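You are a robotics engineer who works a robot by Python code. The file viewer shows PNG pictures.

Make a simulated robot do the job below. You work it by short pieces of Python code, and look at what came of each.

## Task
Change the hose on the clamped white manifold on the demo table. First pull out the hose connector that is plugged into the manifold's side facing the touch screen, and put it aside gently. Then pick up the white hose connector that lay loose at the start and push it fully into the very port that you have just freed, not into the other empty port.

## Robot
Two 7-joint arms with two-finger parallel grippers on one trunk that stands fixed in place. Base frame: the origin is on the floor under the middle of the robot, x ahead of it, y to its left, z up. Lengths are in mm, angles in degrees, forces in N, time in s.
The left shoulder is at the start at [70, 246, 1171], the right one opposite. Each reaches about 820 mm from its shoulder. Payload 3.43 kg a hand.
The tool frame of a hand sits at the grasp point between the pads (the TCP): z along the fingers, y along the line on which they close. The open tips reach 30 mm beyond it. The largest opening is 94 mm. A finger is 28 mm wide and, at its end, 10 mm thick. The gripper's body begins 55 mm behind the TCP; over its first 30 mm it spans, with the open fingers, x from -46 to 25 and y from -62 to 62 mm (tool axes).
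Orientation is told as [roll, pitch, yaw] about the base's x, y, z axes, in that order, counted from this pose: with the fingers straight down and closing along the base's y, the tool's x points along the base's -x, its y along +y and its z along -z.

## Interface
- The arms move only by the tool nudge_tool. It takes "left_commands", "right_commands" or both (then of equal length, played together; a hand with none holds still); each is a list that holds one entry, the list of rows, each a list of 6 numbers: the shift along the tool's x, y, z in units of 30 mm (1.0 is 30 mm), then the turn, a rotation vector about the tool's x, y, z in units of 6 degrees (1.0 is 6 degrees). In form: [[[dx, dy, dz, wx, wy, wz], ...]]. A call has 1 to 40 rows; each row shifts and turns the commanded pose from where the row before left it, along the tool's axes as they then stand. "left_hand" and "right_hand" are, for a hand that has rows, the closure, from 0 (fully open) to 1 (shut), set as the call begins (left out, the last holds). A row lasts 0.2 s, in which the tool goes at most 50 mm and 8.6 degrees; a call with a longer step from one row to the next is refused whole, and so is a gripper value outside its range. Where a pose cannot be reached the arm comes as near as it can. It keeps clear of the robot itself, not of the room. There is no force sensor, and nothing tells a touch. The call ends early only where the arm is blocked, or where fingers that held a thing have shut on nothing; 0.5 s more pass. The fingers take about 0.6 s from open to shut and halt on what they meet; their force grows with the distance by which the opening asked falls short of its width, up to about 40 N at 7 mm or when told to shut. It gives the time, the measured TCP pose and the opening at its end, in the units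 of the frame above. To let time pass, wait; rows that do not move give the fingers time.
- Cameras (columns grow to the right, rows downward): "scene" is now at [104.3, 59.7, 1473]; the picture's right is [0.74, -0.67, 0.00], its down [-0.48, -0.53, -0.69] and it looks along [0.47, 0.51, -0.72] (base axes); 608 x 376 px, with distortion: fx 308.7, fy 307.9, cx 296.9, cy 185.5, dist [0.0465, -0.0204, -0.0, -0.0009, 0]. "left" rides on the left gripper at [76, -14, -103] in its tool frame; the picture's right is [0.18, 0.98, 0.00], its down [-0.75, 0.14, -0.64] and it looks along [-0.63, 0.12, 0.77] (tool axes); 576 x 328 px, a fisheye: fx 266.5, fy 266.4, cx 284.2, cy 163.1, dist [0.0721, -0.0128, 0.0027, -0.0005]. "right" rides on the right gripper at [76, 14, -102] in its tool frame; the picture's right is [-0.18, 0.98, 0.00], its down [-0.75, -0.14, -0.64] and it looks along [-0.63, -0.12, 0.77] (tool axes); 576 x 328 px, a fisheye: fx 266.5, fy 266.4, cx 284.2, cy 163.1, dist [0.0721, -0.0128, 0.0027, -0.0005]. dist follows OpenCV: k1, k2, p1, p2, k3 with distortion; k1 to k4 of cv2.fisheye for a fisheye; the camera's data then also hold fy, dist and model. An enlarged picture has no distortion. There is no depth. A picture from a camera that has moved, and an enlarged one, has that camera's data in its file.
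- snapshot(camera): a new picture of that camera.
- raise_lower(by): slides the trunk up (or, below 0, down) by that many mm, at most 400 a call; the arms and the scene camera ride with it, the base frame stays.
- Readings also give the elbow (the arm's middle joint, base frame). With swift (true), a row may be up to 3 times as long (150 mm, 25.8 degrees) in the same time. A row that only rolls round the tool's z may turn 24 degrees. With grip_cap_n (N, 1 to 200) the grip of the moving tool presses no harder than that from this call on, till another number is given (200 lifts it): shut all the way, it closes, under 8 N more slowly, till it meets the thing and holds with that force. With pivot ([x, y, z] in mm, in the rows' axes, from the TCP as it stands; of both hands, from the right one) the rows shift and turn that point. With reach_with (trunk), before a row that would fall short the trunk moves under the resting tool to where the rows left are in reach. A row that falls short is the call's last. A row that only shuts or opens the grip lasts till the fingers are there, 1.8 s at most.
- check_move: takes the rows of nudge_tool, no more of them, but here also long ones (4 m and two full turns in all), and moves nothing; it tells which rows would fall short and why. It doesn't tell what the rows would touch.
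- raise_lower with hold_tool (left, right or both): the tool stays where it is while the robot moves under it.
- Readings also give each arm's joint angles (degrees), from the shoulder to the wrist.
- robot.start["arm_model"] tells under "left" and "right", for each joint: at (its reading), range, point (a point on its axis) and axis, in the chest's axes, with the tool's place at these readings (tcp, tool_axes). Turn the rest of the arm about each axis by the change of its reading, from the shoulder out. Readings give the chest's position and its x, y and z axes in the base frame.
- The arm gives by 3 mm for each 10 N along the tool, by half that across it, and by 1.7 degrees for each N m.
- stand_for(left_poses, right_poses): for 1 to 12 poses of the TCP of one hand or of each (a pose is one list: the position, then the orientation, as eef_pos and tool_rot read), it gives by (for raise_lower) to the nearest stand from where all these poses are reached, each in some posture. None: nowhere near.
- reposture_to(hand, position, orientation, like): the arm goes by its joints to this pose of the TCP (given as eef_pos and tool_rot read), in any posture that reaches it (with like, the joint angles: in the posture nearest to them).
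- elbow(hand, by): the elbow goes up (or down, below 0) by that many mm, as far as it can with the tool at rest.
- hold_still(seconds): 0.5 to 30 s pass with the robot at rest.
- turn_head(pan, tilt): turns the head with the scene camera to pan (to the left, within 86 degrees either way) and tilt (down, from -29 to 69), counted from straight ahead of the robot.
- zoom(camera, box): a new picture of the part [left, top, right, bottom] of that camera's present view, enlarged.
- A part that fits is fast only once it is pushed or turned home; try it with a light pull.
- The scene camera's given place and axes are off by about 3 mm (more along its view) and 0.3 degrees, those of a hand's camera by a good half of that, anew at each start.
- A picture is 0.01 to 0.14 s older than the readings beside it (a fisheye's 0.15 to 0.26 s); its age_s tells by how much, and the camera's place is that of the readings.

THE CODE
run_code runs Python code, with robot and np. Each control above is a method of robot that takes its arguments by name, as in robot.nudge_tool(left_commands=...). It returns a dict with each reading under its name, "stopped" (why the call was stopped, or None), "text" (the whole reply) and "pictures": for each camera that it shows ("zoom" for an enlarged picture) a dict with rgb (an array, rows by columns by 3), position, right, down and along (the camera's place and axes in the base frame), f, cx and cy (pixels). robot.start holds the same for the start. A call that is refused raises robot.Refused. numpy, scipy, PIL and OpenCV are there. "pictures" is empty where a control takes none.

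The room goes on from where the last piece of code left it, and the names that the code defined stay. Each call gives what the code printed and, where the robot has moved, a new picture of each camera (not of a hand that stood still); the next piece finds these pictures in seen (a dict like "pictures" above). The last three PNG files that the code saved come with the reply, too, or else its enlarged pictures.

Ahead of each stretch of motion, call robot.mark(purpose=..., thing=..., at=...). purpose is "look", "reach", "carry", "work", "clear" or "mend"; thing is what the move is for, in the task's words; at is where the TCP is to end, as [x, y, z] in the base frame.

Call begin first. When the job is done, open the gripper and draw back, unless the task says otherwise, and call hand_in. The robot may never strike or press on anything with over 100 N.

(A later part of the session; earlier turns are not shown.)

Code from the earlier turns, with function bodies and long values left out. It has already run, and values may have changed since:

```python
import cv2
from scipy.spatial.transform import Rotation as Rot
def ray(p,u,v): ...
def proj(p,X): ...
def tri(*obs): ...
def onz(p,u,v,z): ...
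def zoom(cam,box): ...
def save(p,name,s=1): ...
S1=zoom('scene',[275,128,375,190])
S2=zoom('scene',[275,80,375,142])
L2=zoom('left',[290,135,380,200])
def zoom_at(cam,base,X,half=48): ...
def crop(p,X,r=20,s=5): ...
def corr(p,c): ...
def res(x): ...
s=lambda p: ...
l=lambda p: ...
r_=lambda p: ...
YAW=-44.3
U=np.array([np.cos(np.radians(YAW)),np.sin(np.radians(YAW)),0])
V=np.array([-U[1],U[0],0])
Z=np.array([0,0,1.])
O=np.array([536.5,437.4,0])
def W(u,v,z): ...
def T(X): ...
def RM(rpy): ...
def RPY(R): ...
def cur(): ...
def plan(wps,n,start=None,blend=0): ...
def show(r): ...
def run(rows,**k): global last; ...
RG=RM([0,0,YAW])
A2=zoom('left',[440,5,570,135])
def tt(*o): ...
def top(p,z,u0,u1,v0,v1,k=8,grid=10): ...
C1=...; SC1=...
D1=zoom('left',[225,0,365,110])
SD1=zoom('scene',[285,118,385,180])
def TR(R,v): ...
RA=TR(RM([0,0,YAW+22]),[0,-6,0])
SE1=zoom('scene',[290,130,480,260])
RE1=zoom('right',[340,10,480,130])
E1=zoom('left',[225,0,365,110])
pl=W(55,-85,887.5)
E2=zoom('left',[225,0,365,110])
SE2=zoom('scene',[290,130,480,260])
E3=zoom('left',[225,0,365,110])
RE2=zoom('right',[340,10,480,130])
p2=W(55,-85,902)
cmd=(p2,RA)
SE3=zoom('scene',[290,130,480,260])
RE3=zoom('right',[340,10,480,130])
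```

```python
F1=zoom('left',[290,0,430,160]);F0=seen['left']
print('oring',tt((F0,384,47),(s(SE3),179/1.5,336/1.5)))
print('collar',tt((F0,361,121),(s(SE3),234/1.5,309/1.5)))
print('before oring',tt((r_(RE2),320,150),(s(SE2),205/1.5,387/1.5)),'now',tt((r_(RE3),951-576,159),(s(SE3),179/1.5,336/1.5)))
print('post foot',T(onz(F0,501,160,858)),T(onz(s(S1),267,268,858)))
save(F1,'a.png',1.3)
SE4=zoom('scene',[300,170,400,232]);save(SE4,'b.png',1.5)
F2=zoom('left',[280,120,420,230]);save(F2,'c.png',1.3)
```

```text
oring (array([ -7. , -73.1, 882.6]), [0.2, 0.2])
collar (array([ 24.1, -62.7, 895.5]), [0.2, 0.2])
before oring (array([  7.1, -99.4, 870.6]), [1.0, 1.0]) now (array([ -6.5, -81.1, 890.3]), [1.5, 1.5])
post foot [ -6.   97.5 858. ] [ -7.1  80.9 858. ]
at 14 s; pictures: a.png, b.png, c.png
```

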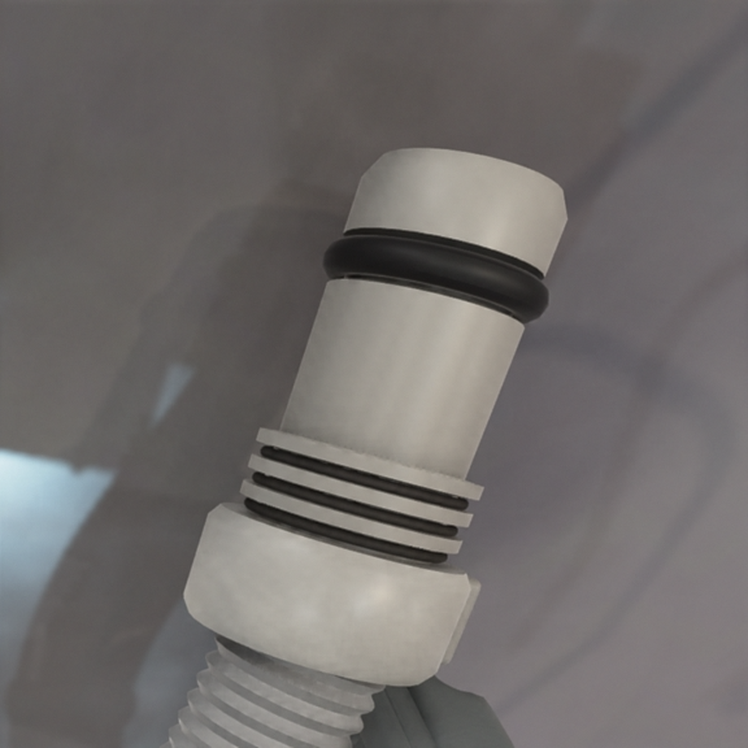

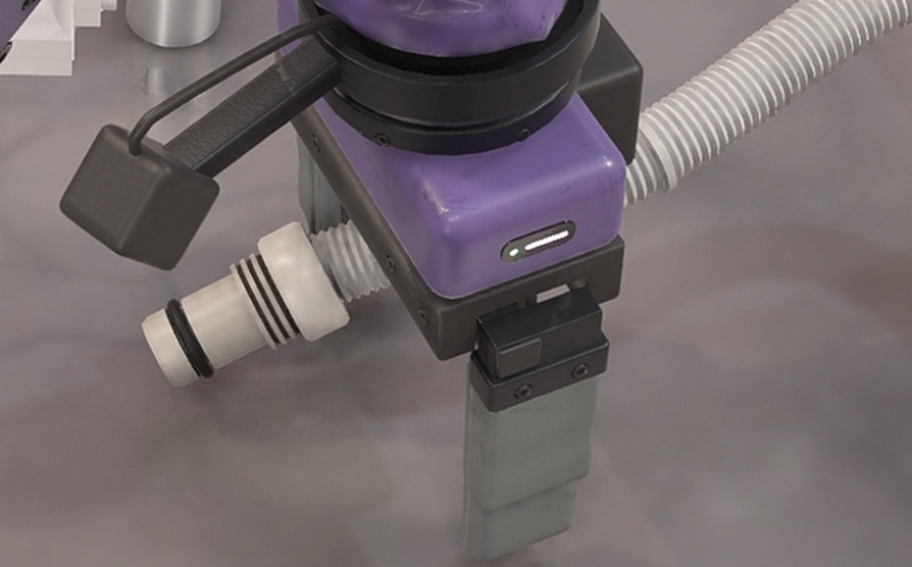

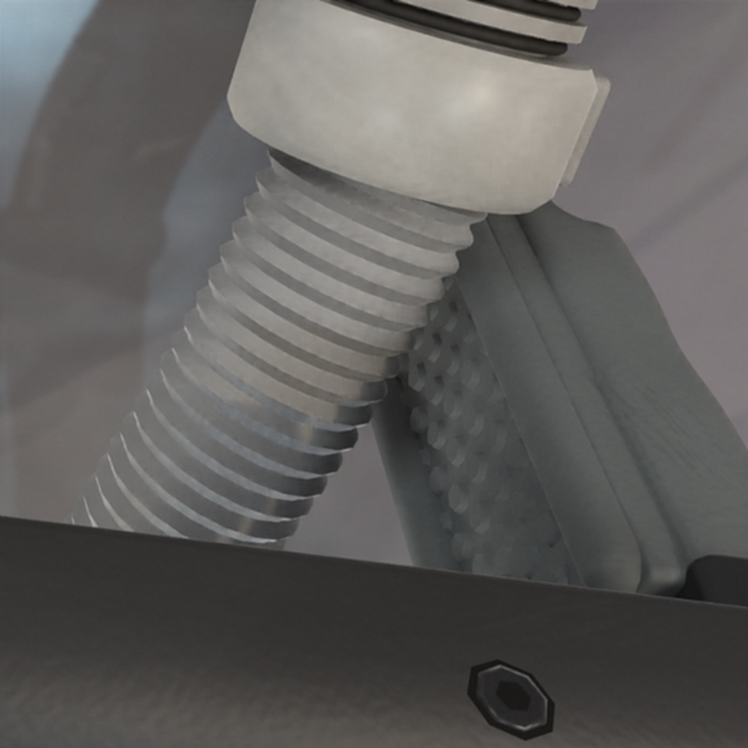

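```python
p3=W(82,-27,900);RB=RM([0,0,YAW+20])
robot.mark(purpose='clear',thing='pulled-out hose connector',at=[float(a) for a in p3])
r=run(plan([(p3,RB)],8,start=cmd),left_hand=0.0);cmd=(p3,RB)
SE5=zoom('scene',[280,130,470,260]);RE5=zoom('right',[380,10,520,130])
save(SE5,'a.png',1.5);save(RE5,'c.png',1.3)
```

```text
t 15.9 stopped None pos [576.7, 360.0, 898.0] uvz [ 82.8 -27.3 898. ] rot [0.1, 0.0, -24.3] open 94.0 q [120.1, -2.4, -22.0, 77.2, 42.3, -56.5, -37.6] elbow [335.4, 245.0, 1291.2] chest [-0.4, -0.0, 1170.2]
at 16 s; pictures: scene, left, a.png, c.png
```

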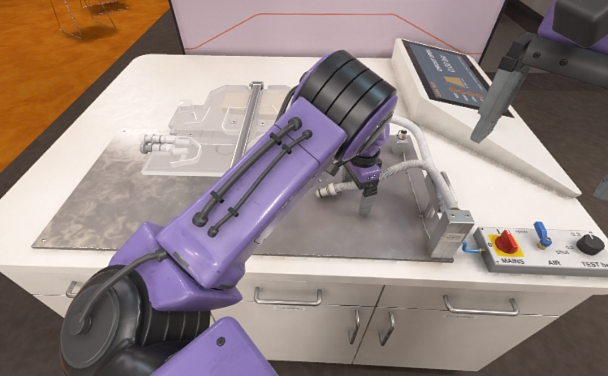

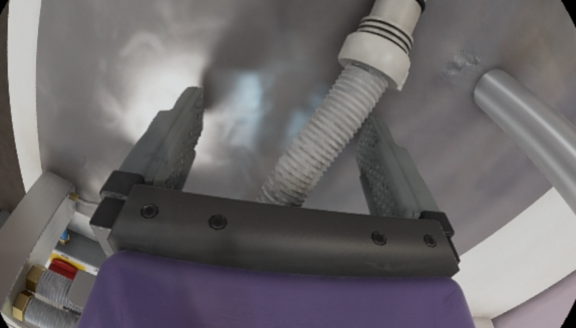

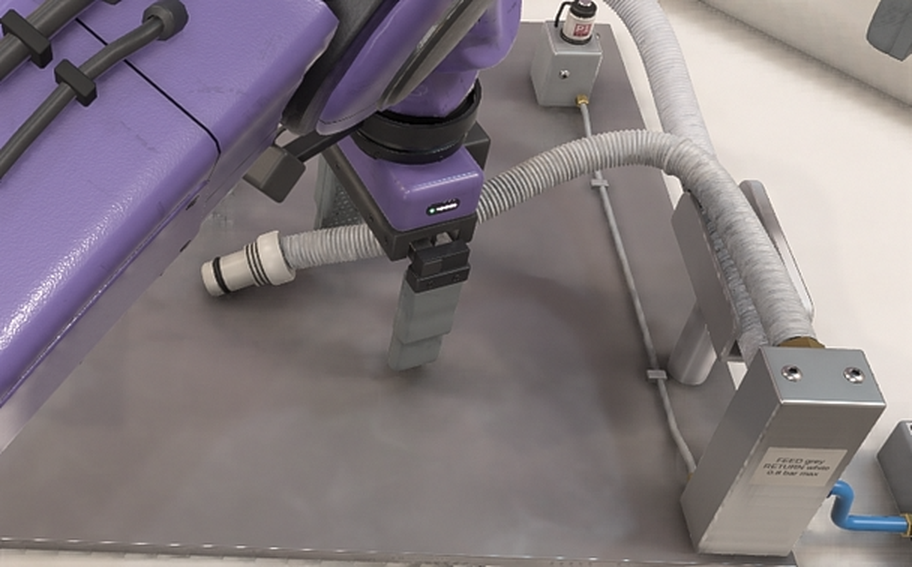

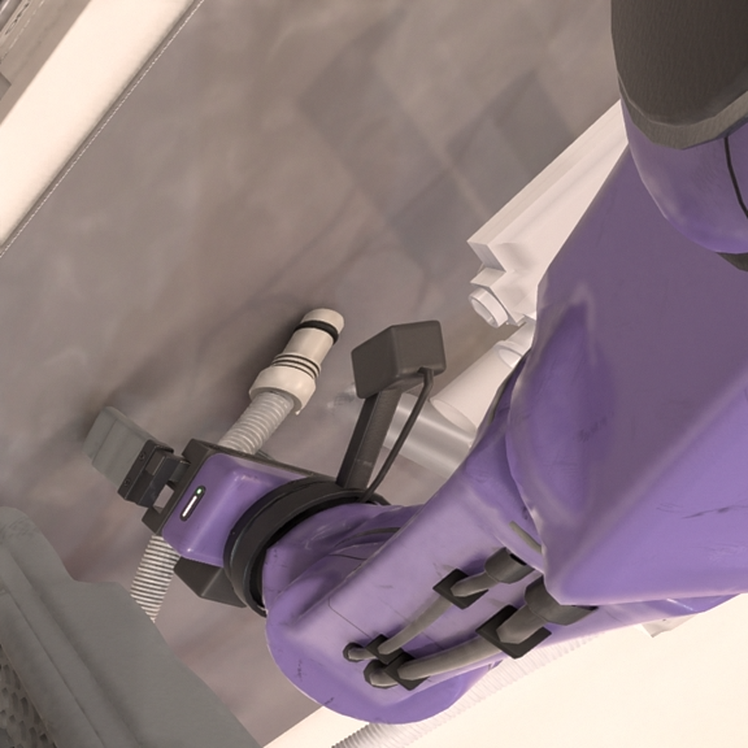

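```python
G0=seen['left']
print('collar',tt((G0,374,61),(s(SE5),274/1.5,258/1.5)))
print('oring',tt((r_(RE5),317/1.3,330/1.3),(s(SE5),220/1.5,275/1.5)))
for a,b in ((350,95),(330,125),(310,155),(285,190)):
    print([T(onz(G0,a,b,z)) for z in (890,900,910,920)])
for a,b in ((300,250),(330,245),(360,240)):
    print('s',[T(onz(s(SE5),a/1.5,b/1.5,z)) for z in (890,900,910,920)])
p,R=cur();print('far finger',T(p+R@[14,47,0]),T(p+R@[-14,47,0]))
# loose connector
print('new oring',tt((A2,540/1.5,630/1.5),(s(S2),137,193)),tt((A2,540/1.5,630/1.5),(l(L2),412,235)))
def lean(yaw,a):
    R=RM([0,0,yaw]);ax=-R[:,0]
    return Rot.from_rotvec(ax*np.radians(a)).as_matrix()@R
for a in (6,8,10,12):
    Rn=lean(YAW-2.5,a);c=W(-21,144,1015.5);gp=c-Rn[:,2]*20
    rows=plan([(W(85,-27,1060),RB),(gp-Rn[:,2]*50,Rn)],10,start=cmd)+plan([(gp,Rn)],3,start=(gp-Rn[:,2]*50,Rn))
    print(a,T(gp),np.linalg.norm(gp-Rn[:,2]*190-[70,246,1171]),robot.check_move(left_commands=[rows])['text'])
```

```text
collar (array([ 26.1, -14.3, 886.3]), [0.8, 0.8])
oring (array([ -6.1, -24.7, 879.9]), [1.3, 1.3])
[array([ 45.7, -14.9, 890. ]), array([ 43.1, -19.7, 900. ]), array([ 40.4, -24.4, 910. ]), array([ 37.7, -29.2, 920. ])]
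[array([ 63.9, -13.2, 890. ]), array([ 59.6, -18.1, 900. ]), array([ 55.3, -23. , 910. ]), array([ 51.1, -28. , 920. ])]
[array([ 84.7, -11.3, 890. ]), array([ 78.4, -16.4, 900. ]), array([ 72.3, -21.4, 910. ]), array([ 66.2, -26.5, 920. ])]
[array([114.2,  -9.2, 890. ]), array([105.5, -14.4, 900. ]), array([ 96.6, -19.7, 910. ]), array([ 87.8, -25. , 920. ])]
s [array([ 40.8, -10.8, 890. ]), array([ 39.3, -20.4, 900. ]), array([ 37.8, -30. , 910. ]), array([ 36.3, -39.6, 920. ])]
s [array([ 59. ,  -6.1, 890. ]), array([ 57.2, -15.8, 900. ]), array([ 55.4, -25.4, 910. ]), array([ 53.6, -35.2, 920. ])]
s [array([ 77.3,  -1.4, 890. ]), array([ 75.2, -11.1, 900. ]), array([ 73.1, -21. , 910. ]), array([ 71. , -30.7, 920. ])]
far finger [ 53.6  12.1 898.1] [ 79.9  21.6 898.1]
new oring (array([ -69.9,  140.2, 1019.9]), [0.4, 0.4]) (array([ -70.5,  152.8, 1009.1]), [0.3, 0.3])
6 [ -21.1  141.9 1035.4] 613.7431043792595 every row is in reach
8 [ -21.1  141.2 1035.3] 606.6496307894605 every row is in reach
10 [ -21.2  140.5 1035.2] 599.5744119370174 every row is in reach
12 [ -21.2  139.8 1035.1] 592.5268758797489 every row is in reach
at 16 s; pictures: scene
```

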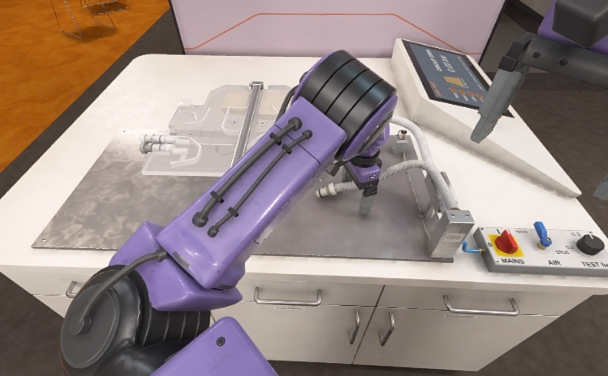

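```python
Rn=lean(YAW-2.5,9);c=W(-21.5,143,1016.5);gp=c-Rn[:,2]*20;pre=gp-Rn[:,2]*42
robot.mark(purpose='reach',thing='loose white hose connector',at=[float(a) for a in gp])
r=run(plan([(W(84,-25,1050),RM([0,0,YAW+15])),(W(45,45,1090),lean(YAW+6,4)),(pre,Rn)],17,start=cmd,blend=22));cmd=(pre,Rn)
print(T(pre),RPY(Rn))
H1=zoom('left',[225,0,375,140]);SH1=zoom('scene',[275,80,375,142]);SH2=zoom('scene',[280,130,470,260]);RH1=zoom('right',[480,60,570,140]);poseH=cur()
save(H1,'a.png',1.5);save(np.vstack([SH1['rgb'],SH2['rgb']]),'b.png',1.3);save(RH1,'c.png',1.3)
```

```text
t 19.7 stopped None pos [615.0, 548.7, 1076.0] uvz [ -21.6  134.5 1076. ] rot [8.9, 0.0, -46.7] open 94.0 q [123.6, 18.8, -27.3, 43.6, 35.6, -83.7, -55.0] elbow [309.5, 354.2, 1297.7] chest [0.8, 0.7, 1170.9]
[ -21.9  133.3 1077.7] [  9.    0.  -46.8]
at 20 s; pictures: scene, left, a.png, b.png, c.png
```

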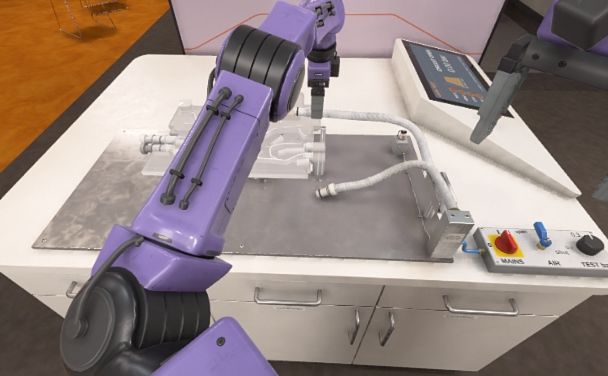

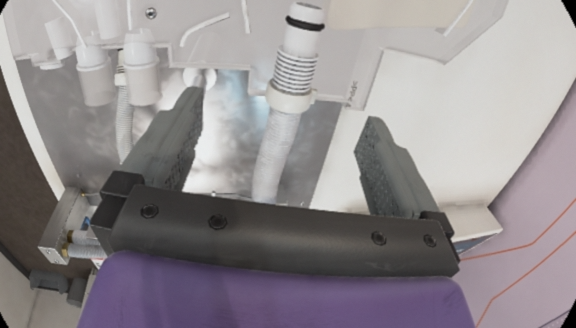

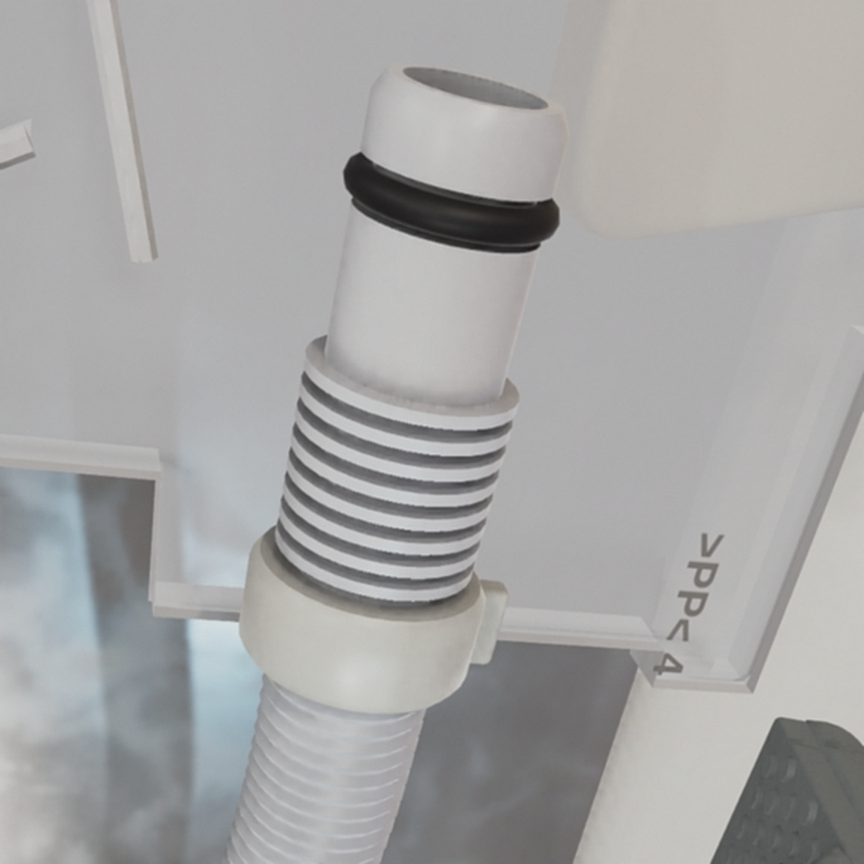

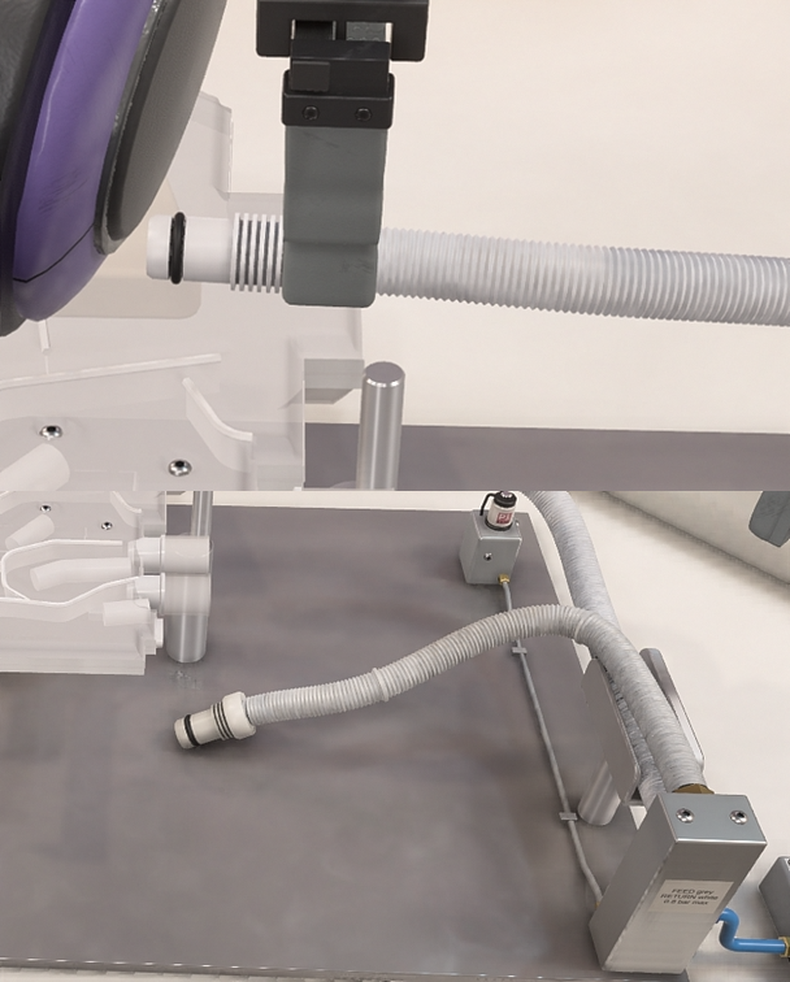

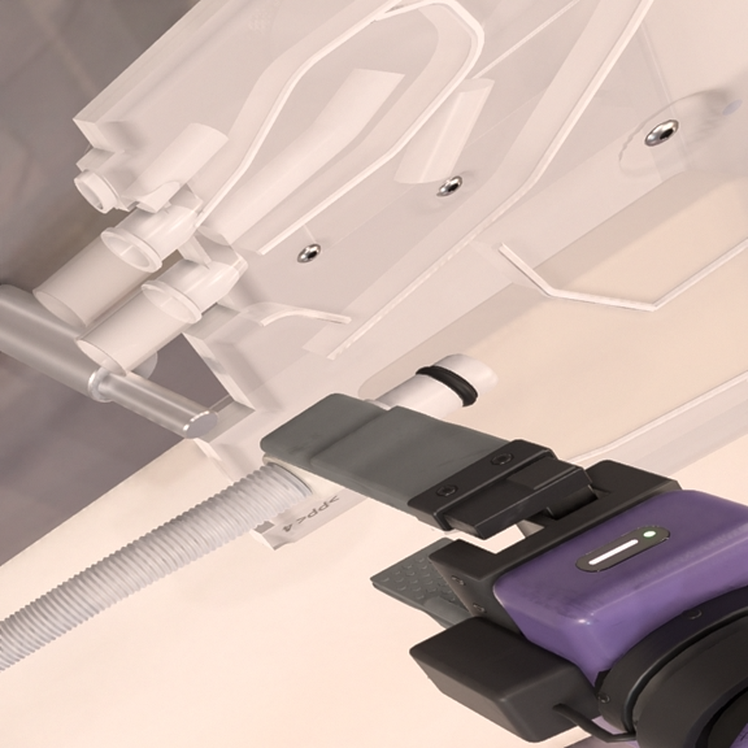

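```python
print('oring',tt((H1,451.5/1.5,196/1.5),(s(S2),137,193)),tt((H1,451.5/1.5,196/1.5),(A2,540/1.5,630/1.5)),tt((H1,451.5/1.5,196/1.5),(s(SH1),177/1.3,248/1.3)))
print('collar',tt((H1,362/1.5,611/1.5),(s(S2),251,199)),tt((H1,362/1.5,611/1.5),(A2,381/1.5,797/1.5)))
print('rim corner',tt((H1,153/1.5,616/1.5),(s(SH1),363/1.3,359/1.3)),tt((H1,153/1.5,616/1.5),(A2,251/1.5,791/1.5)))
print('inner corner',tt((H1,156/1.5,477/1.5),(s(SH1),304/1.3,359/1.3)))
print('m1',tt((seen['left'],151,12.5),(A2,182/1.5,558/1.5)),tt((seen['left'],151,12.5),(s(SH1),179/1.3,466/1.3)))
save(top(H1,1017,-95,15,110,185),'a.png')
```

```text
oring (array([ -70.2,  150.1, 1013.9]), [0.5, 0.5]) (array([ -69.9,  150.6, 1011.1]), [0.7, 0.7]) (array([ -70.4,  149.7, 1015.3]), [0.4, 0.4])
collar (array([ -20.1,  148.2, 1012.9]), [0.2, 0.2]) (array([ -19. ,  148.8, 1010.4]), [0.3, 0.3])
rim corner (array([ -6.7, 122.3, 990.7]), [0.4, 0.4]) (array([ -4.2, 122.7, 985.1]), [0.7, 0.7])
inner corner (array([-26.9, 121.7, 990.5]), [0.0, 0.0])
m1 (array([-66.8,  52.7, 990.1]), [0.7, 0.7]) (array([-67.1,  54.6, 995.9]), [0.0, 0.0])
at 20 s; pictures: a.png
```

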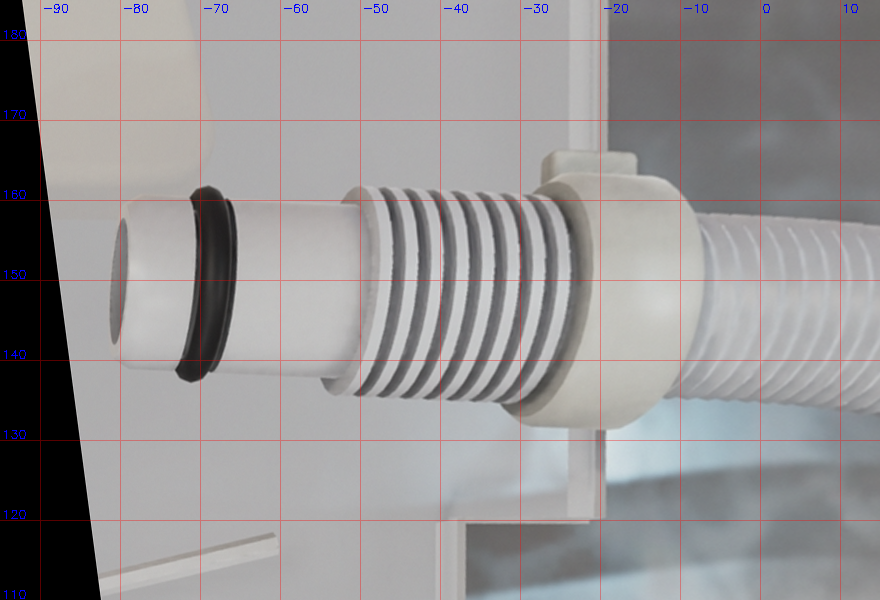

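```python
gp=W(-21.3,143.2,1037.3)
robot.mark(purpose='reach',thing='loose white hose connector',at=[float(a) for a in gp])
r=run(plan([(gp,Rn)],6,start=cmd),left_hand=0.51);cmd=(gp,Rn)
I1=zoom('left',[225,0,375,150])
if r['stopped'] is None and np.linalg.norm(cur()[0]-W(-21,144.4,1035.7))<2.0:
    r=run([[0]*6],left_hand=1.0)
I2=zoom('left',[225,0,375,150]);SI1=zoom('scene',[275,80,375,142])
save(np.hstack([I1['rgb'],I2['rgb']]),'a.png');save(SI1,'b.png',1.3)
```

```text
t 21.3 stopped None pos [622.4, 555.2, 1037.0] uvz [ -20.8  144.3 1037. ] rot [8.9, 0.0, -46.7] open 45.7 q [117.7, 20.6, -25.7, 39.8, 35.4, -81.0, -56.0] elbow [320.3, 362.1, 1269.3] chest [0.6, 0.7, 1170.9]
t 22.0 stopped None pos [622.3, 554.8, 1036.6] uvz [ -20.6  143.9 1036.6] rot [8.9, 0.0, -46.7] open 29.9 q [117.8, 20.5, -25.7, 40.2, 35.4, -80.8, -56.1] elbow [314.6, 359.6, 1271.2] chest [0.6, 0.7, 1170.9]
at 22 s; pictures: scene, left, a.png, b.png
```

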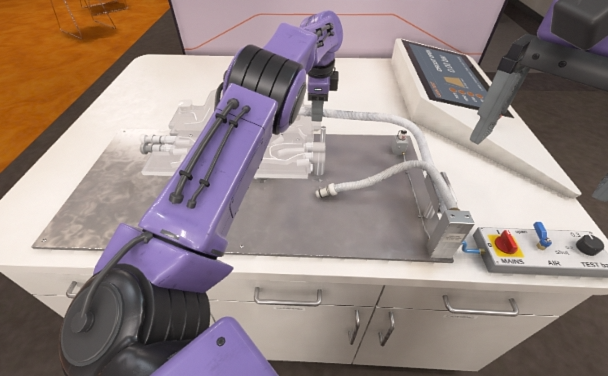

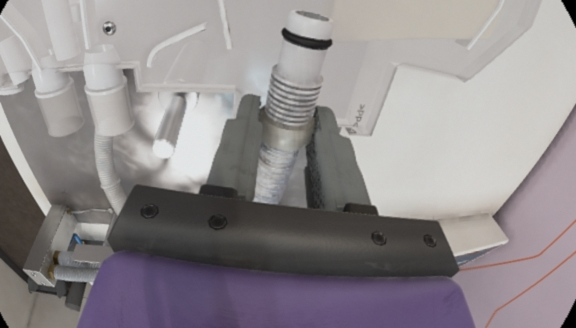

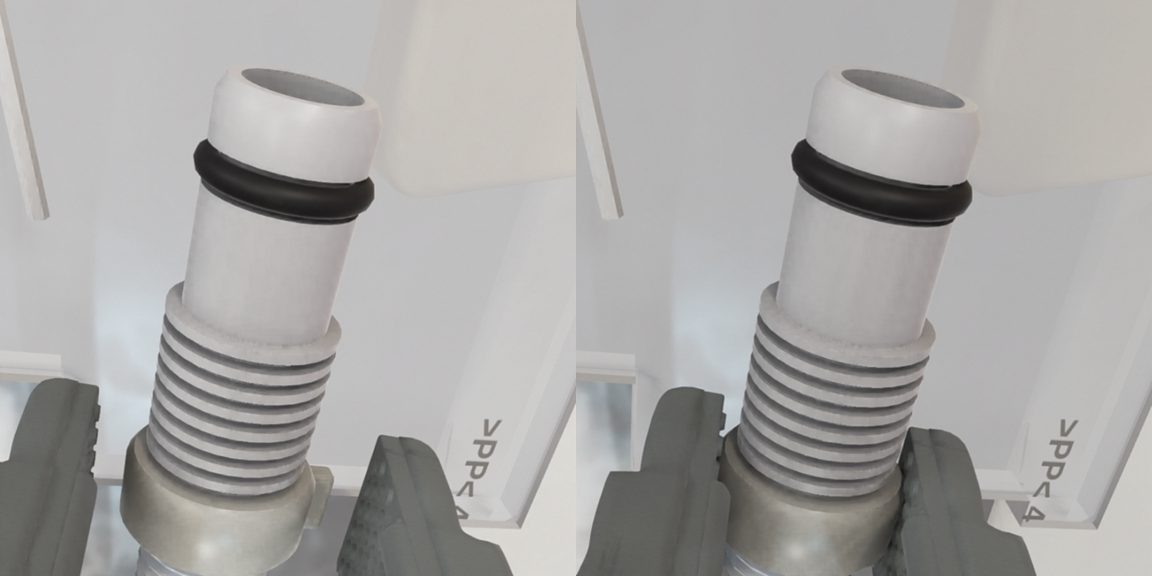

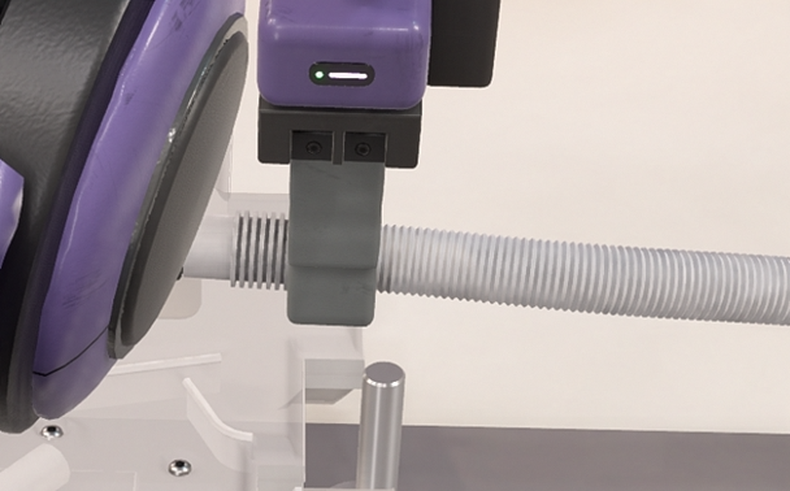

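```python
pi_=W(71,-2.2,1007.3)
robot.mark(purpose='carry',thing='white hose connector',at=[float(a) for a in pi_])
r=run(plan([(W(-14,136,1072),Rn),(W(68,8,1058),RG),(pi_,RG)],18,start=cmd,blend=12));cmd=(pi_,RG)
J1=zoom('left',[225,0,365,110]);SJ1=zoom('scene',[285,118,385,180]);RJ1=zoom('right',[440,30,530,120]);poseJ=cur()
save(np.hstack([D1['rgb'],J1['rgb']]),'a.png');save(np.vstack([SD1['rgb'],SJ1['rgb']]),'b.png',1.5);save(RJ1,'c.png',1.3)
```

```text
t 25.9 stopped None pos [585.6, 387.3, 1006.5] uvz [  70.1   -1.6 1006.5] rot [0.1, -0.3, -43.8] open 29.9 q [130.8, 1.1, -22.9, 74.2, 38.8, -70.5, -50.4] elbow [309.0, 264.5, 1337.3] chest [0.3, 1.0, 1170.8]
at 26 s; pictures: scene, left, a.png, b.png, c.png
```

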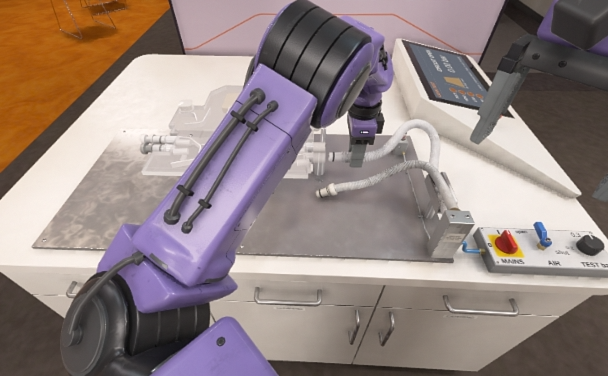

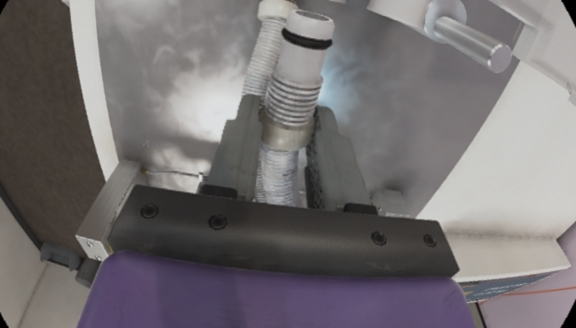

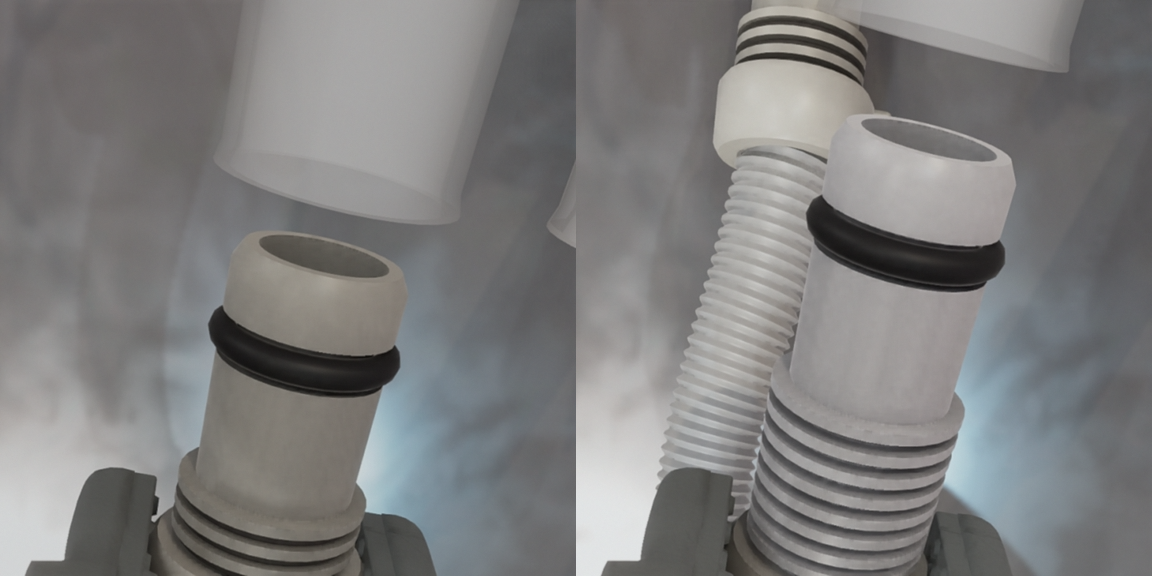

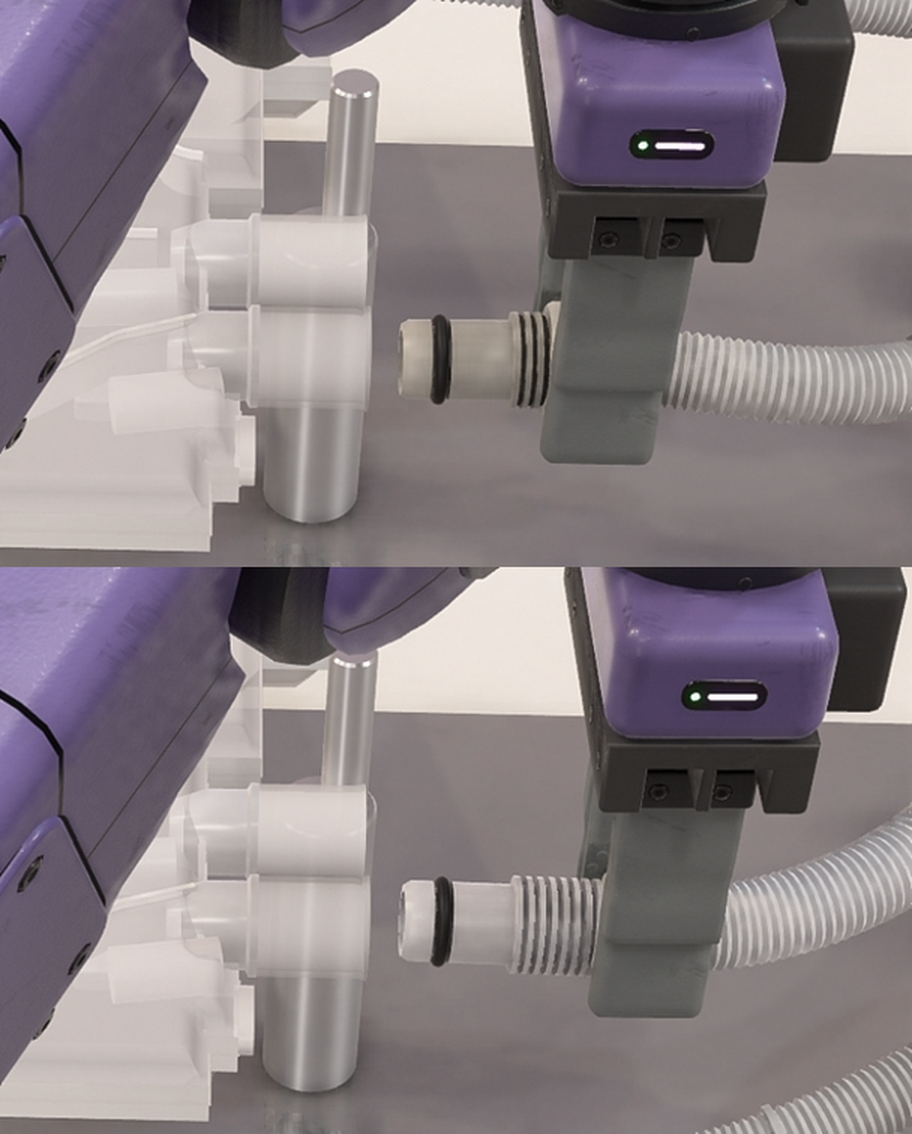

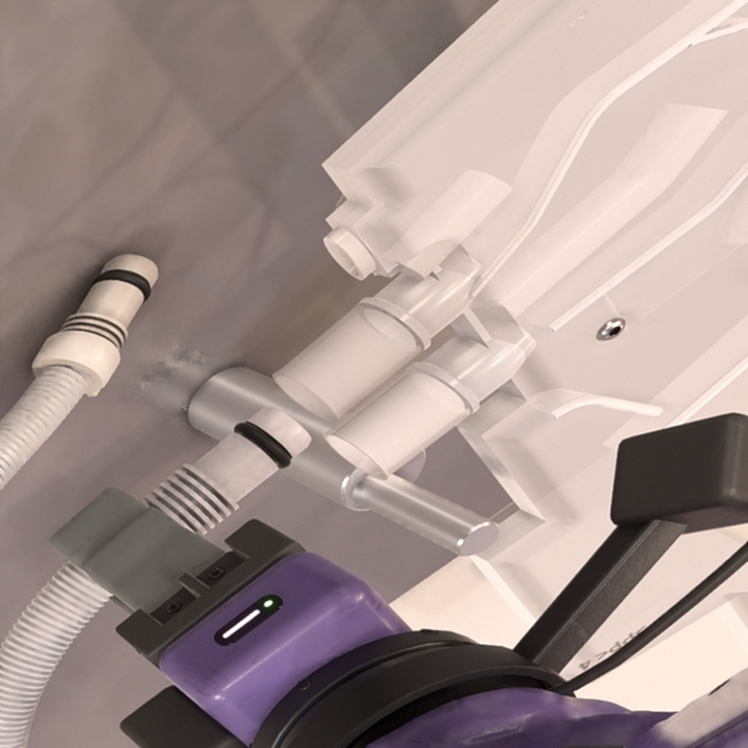

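```python
save(np.vstack([top(D1,984,-15,65,-22,18,12,5),top(J1,984,-15,65,-22,18,12,5)]),'a.png')
def side(p,v,u0,u1,z0,z1,k=10,grid=5):
    uu,zz=np.meshgrid(u0+np.arange(int((u1-u0)*k))/k,z1-np.arange(int((z1-z0)*k))/k)
    X=O+uu.reshape(-1,1)*U+v*V+zz.reshape(-1,1)*Z
    m=proj(p,X).reshape(uu.shape+(2,)).astype(np.float32)
    im=cv2.remap(np.ascontiguousarray(p['rgb']).astype(np.uint8),m[...,0],m[...,1],cv2.INTER_CUBIC)
    im=np.clip((im.astype(float)-90)*1.9,0,255).astype(np.uint8);ov=im.copy()
    for u in range(u0,u1,grid): cv2.line(ov,(int((u-u0)*k),0),(int((u-u0)*k),im.shape[0]),(255,0,0),1)
    for z in range(z0,z1,grid): cv2.line(ov,(0,int((z1-z)*k)),(im.shape[1],int((z1-z)*k)),(255,0,0),1)
    im=cv2.addWeighted(im,.75,ov,.25,0)
    for u in range(u0,u1,grid*2): cv2.putText(im,str(u),(int((u-u0)*k)+2,12),0,.4,(0,0,255),1)
    for z in range(z0,z1,grid*2): cv2.putText(im,str(z),(2,int((z1-z)*k)-2),0,.4,(0,0,255),1)
    return im
save(np.vstack([side(s(SC1),-2,-40,65,960,1010),side(s(SJ1),-2,-40,65,960,1010)]),'b.png')
```

```text
at 26 s; pictures: a.png, b.png
```

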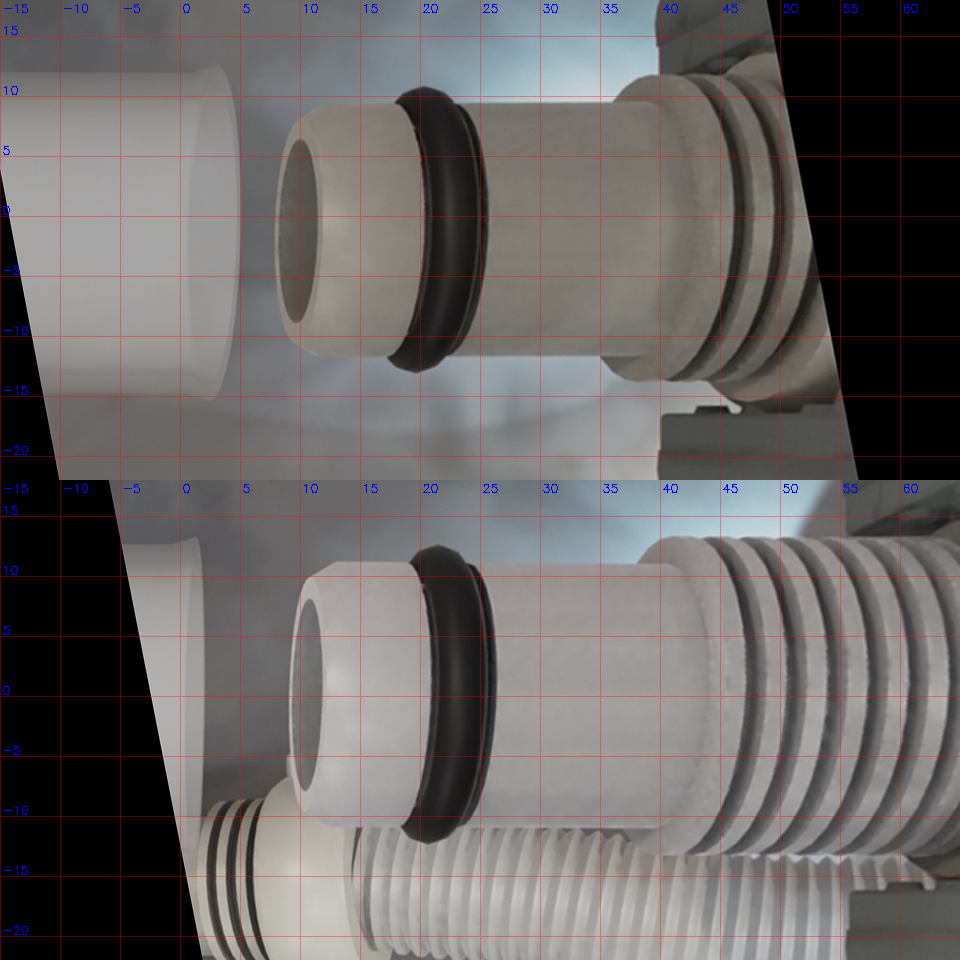

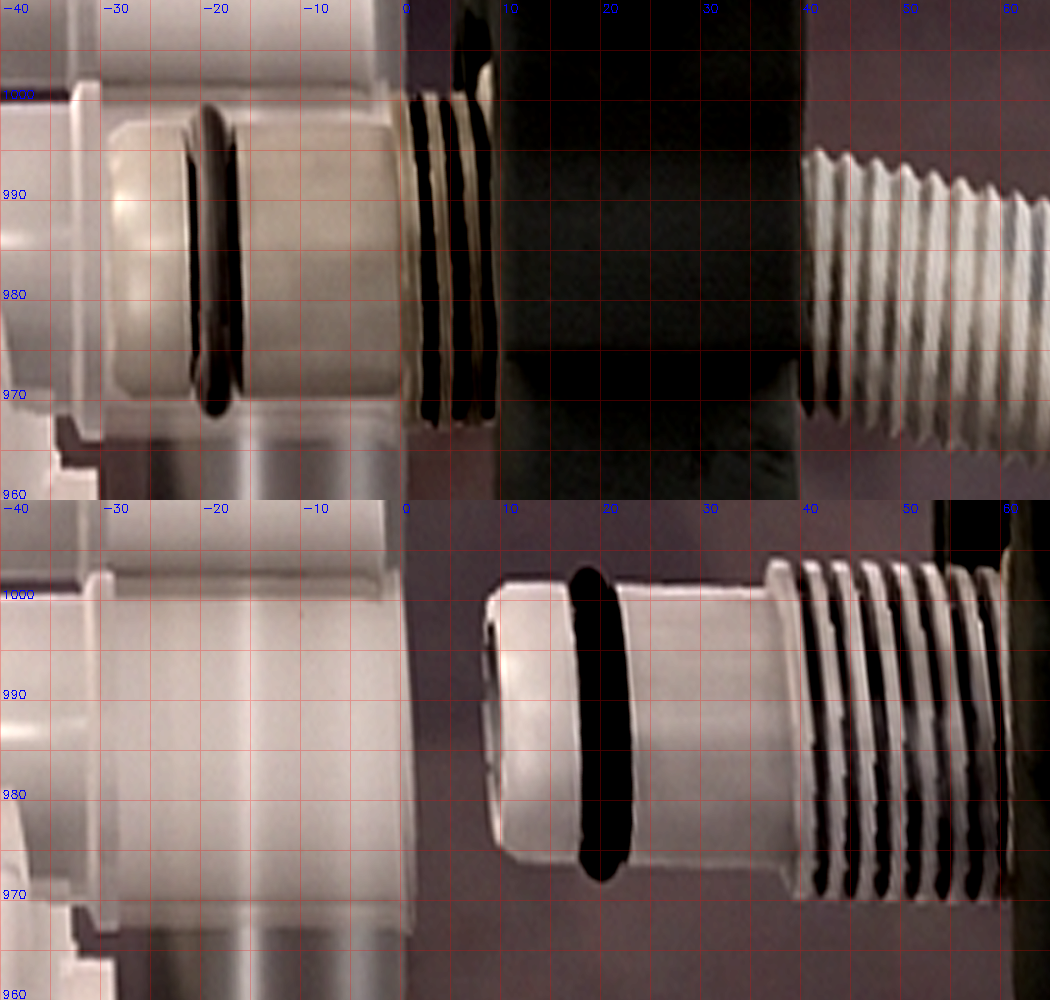

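```python
RI=TR(RG,[0,-0.9,0])
q1=W(66,-2.8,1005.8);q2=W(58,-2.8,1005.8)
robot.mark(purpose='work',thing='white hose connector',at=[float(a) for a in W(31,-2.8,1005.8)])
r=run(plan([(q1,RI),(q2,RI)],5,start=cmd,blend=1));cmd=(q2,RI)
K1=zoom('left',[225,0,365,110]);SK1=zoom('scene',[285,118,385,180])
save(top(K1,984,-25,55,-22,18,12,5),'a.png');save(side(s(SK1),-2,-40,65,960,1010),'b.png')
```

```text
t 27.2 stopped None pos [577.0, 395.2, 1004.9] uvz [  58.5   -1.9 1004.9] rot [0.2, -1.0, -43.9] open 29.9 q [132.3, 1.9, -23.2, 76.9, 38.2, -68.4, -52.9] elbow [302.3, 267.4, 1345.4] chest [0.6, 1.1, 1170.8]
at 27 s; pictures: scene, left, a.png, b.png
```

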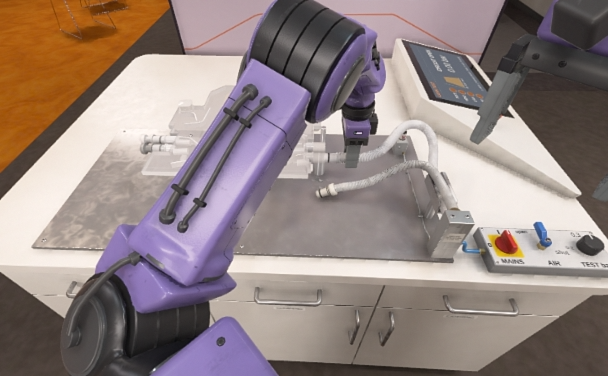

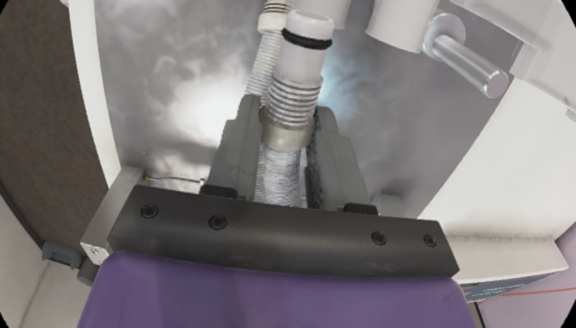

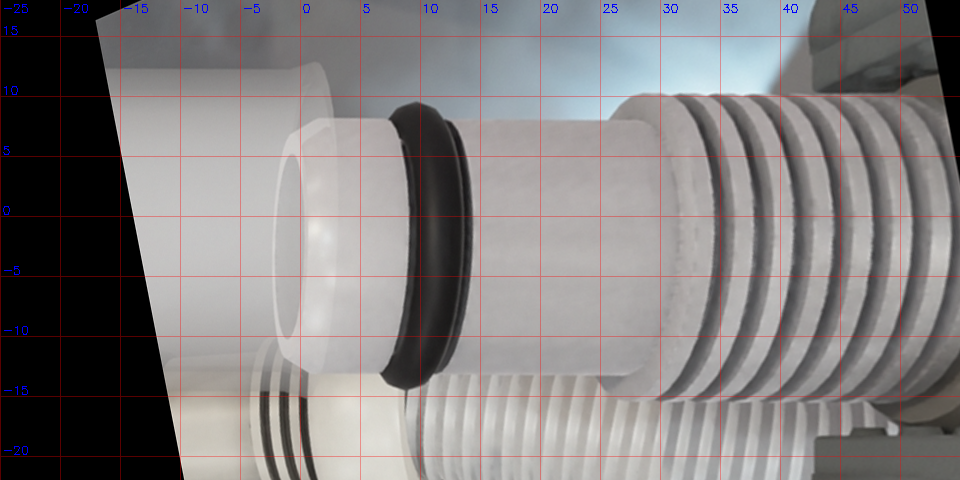

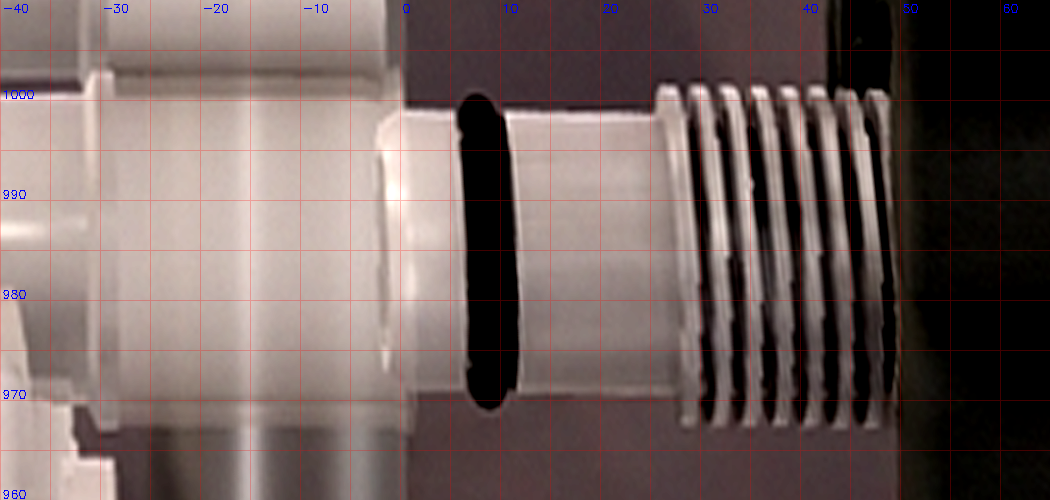

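```python
print(T(J1['position']),T(K1['position']))
q3=W(54,-1.9,1005.2);q4=W(28.5,-1.9,1005.2)
robot.mark(purpose='work',thing='white hose connector',at=[float(a) for a in W(32,-1.9,1005.2)])
r=run(plan([(q3,RI),(q4,RI)],8,start=cmd,blend=1)+[[0]*6]);cmd=(q4,RI)
M1=zoom('left',[225,0,365,110]);SM1=zoom('scene',[285,118,385,180])
save(np.vstack([top(C1,984,-45,35,-22,18,12,5),top(M1,984,-45,35,-22,18,12,5)]),'a.png');save(np.vstack([side(s(SC1),-2,-40,65,960,1010),side(s(SM1),-2,-40,65,960,1010)]),'b.png')
save(np.hstack([K1['rgb'],M1['rgb']]),'c.png')
```

```text
[  -6.9  -16.3 1110.6] [ -19.2  -18.5 1105.7]
t 29.6 stopped None pos [564.1, 409.2, 1007.5] uvz [  39.4   -0.9 1007.5] rot [0.0, -2.1, -44.0] open 29.9 q [134.8, 4.2, -23.9, 80.4, 37.4, -66.2, -56.7] elbow [295.3, 277.0, 1354.7] chest [3.5, -3.8, 1170.5]
at 30 s; pictures: scene, right, left, a.png, b.png, c.png
```

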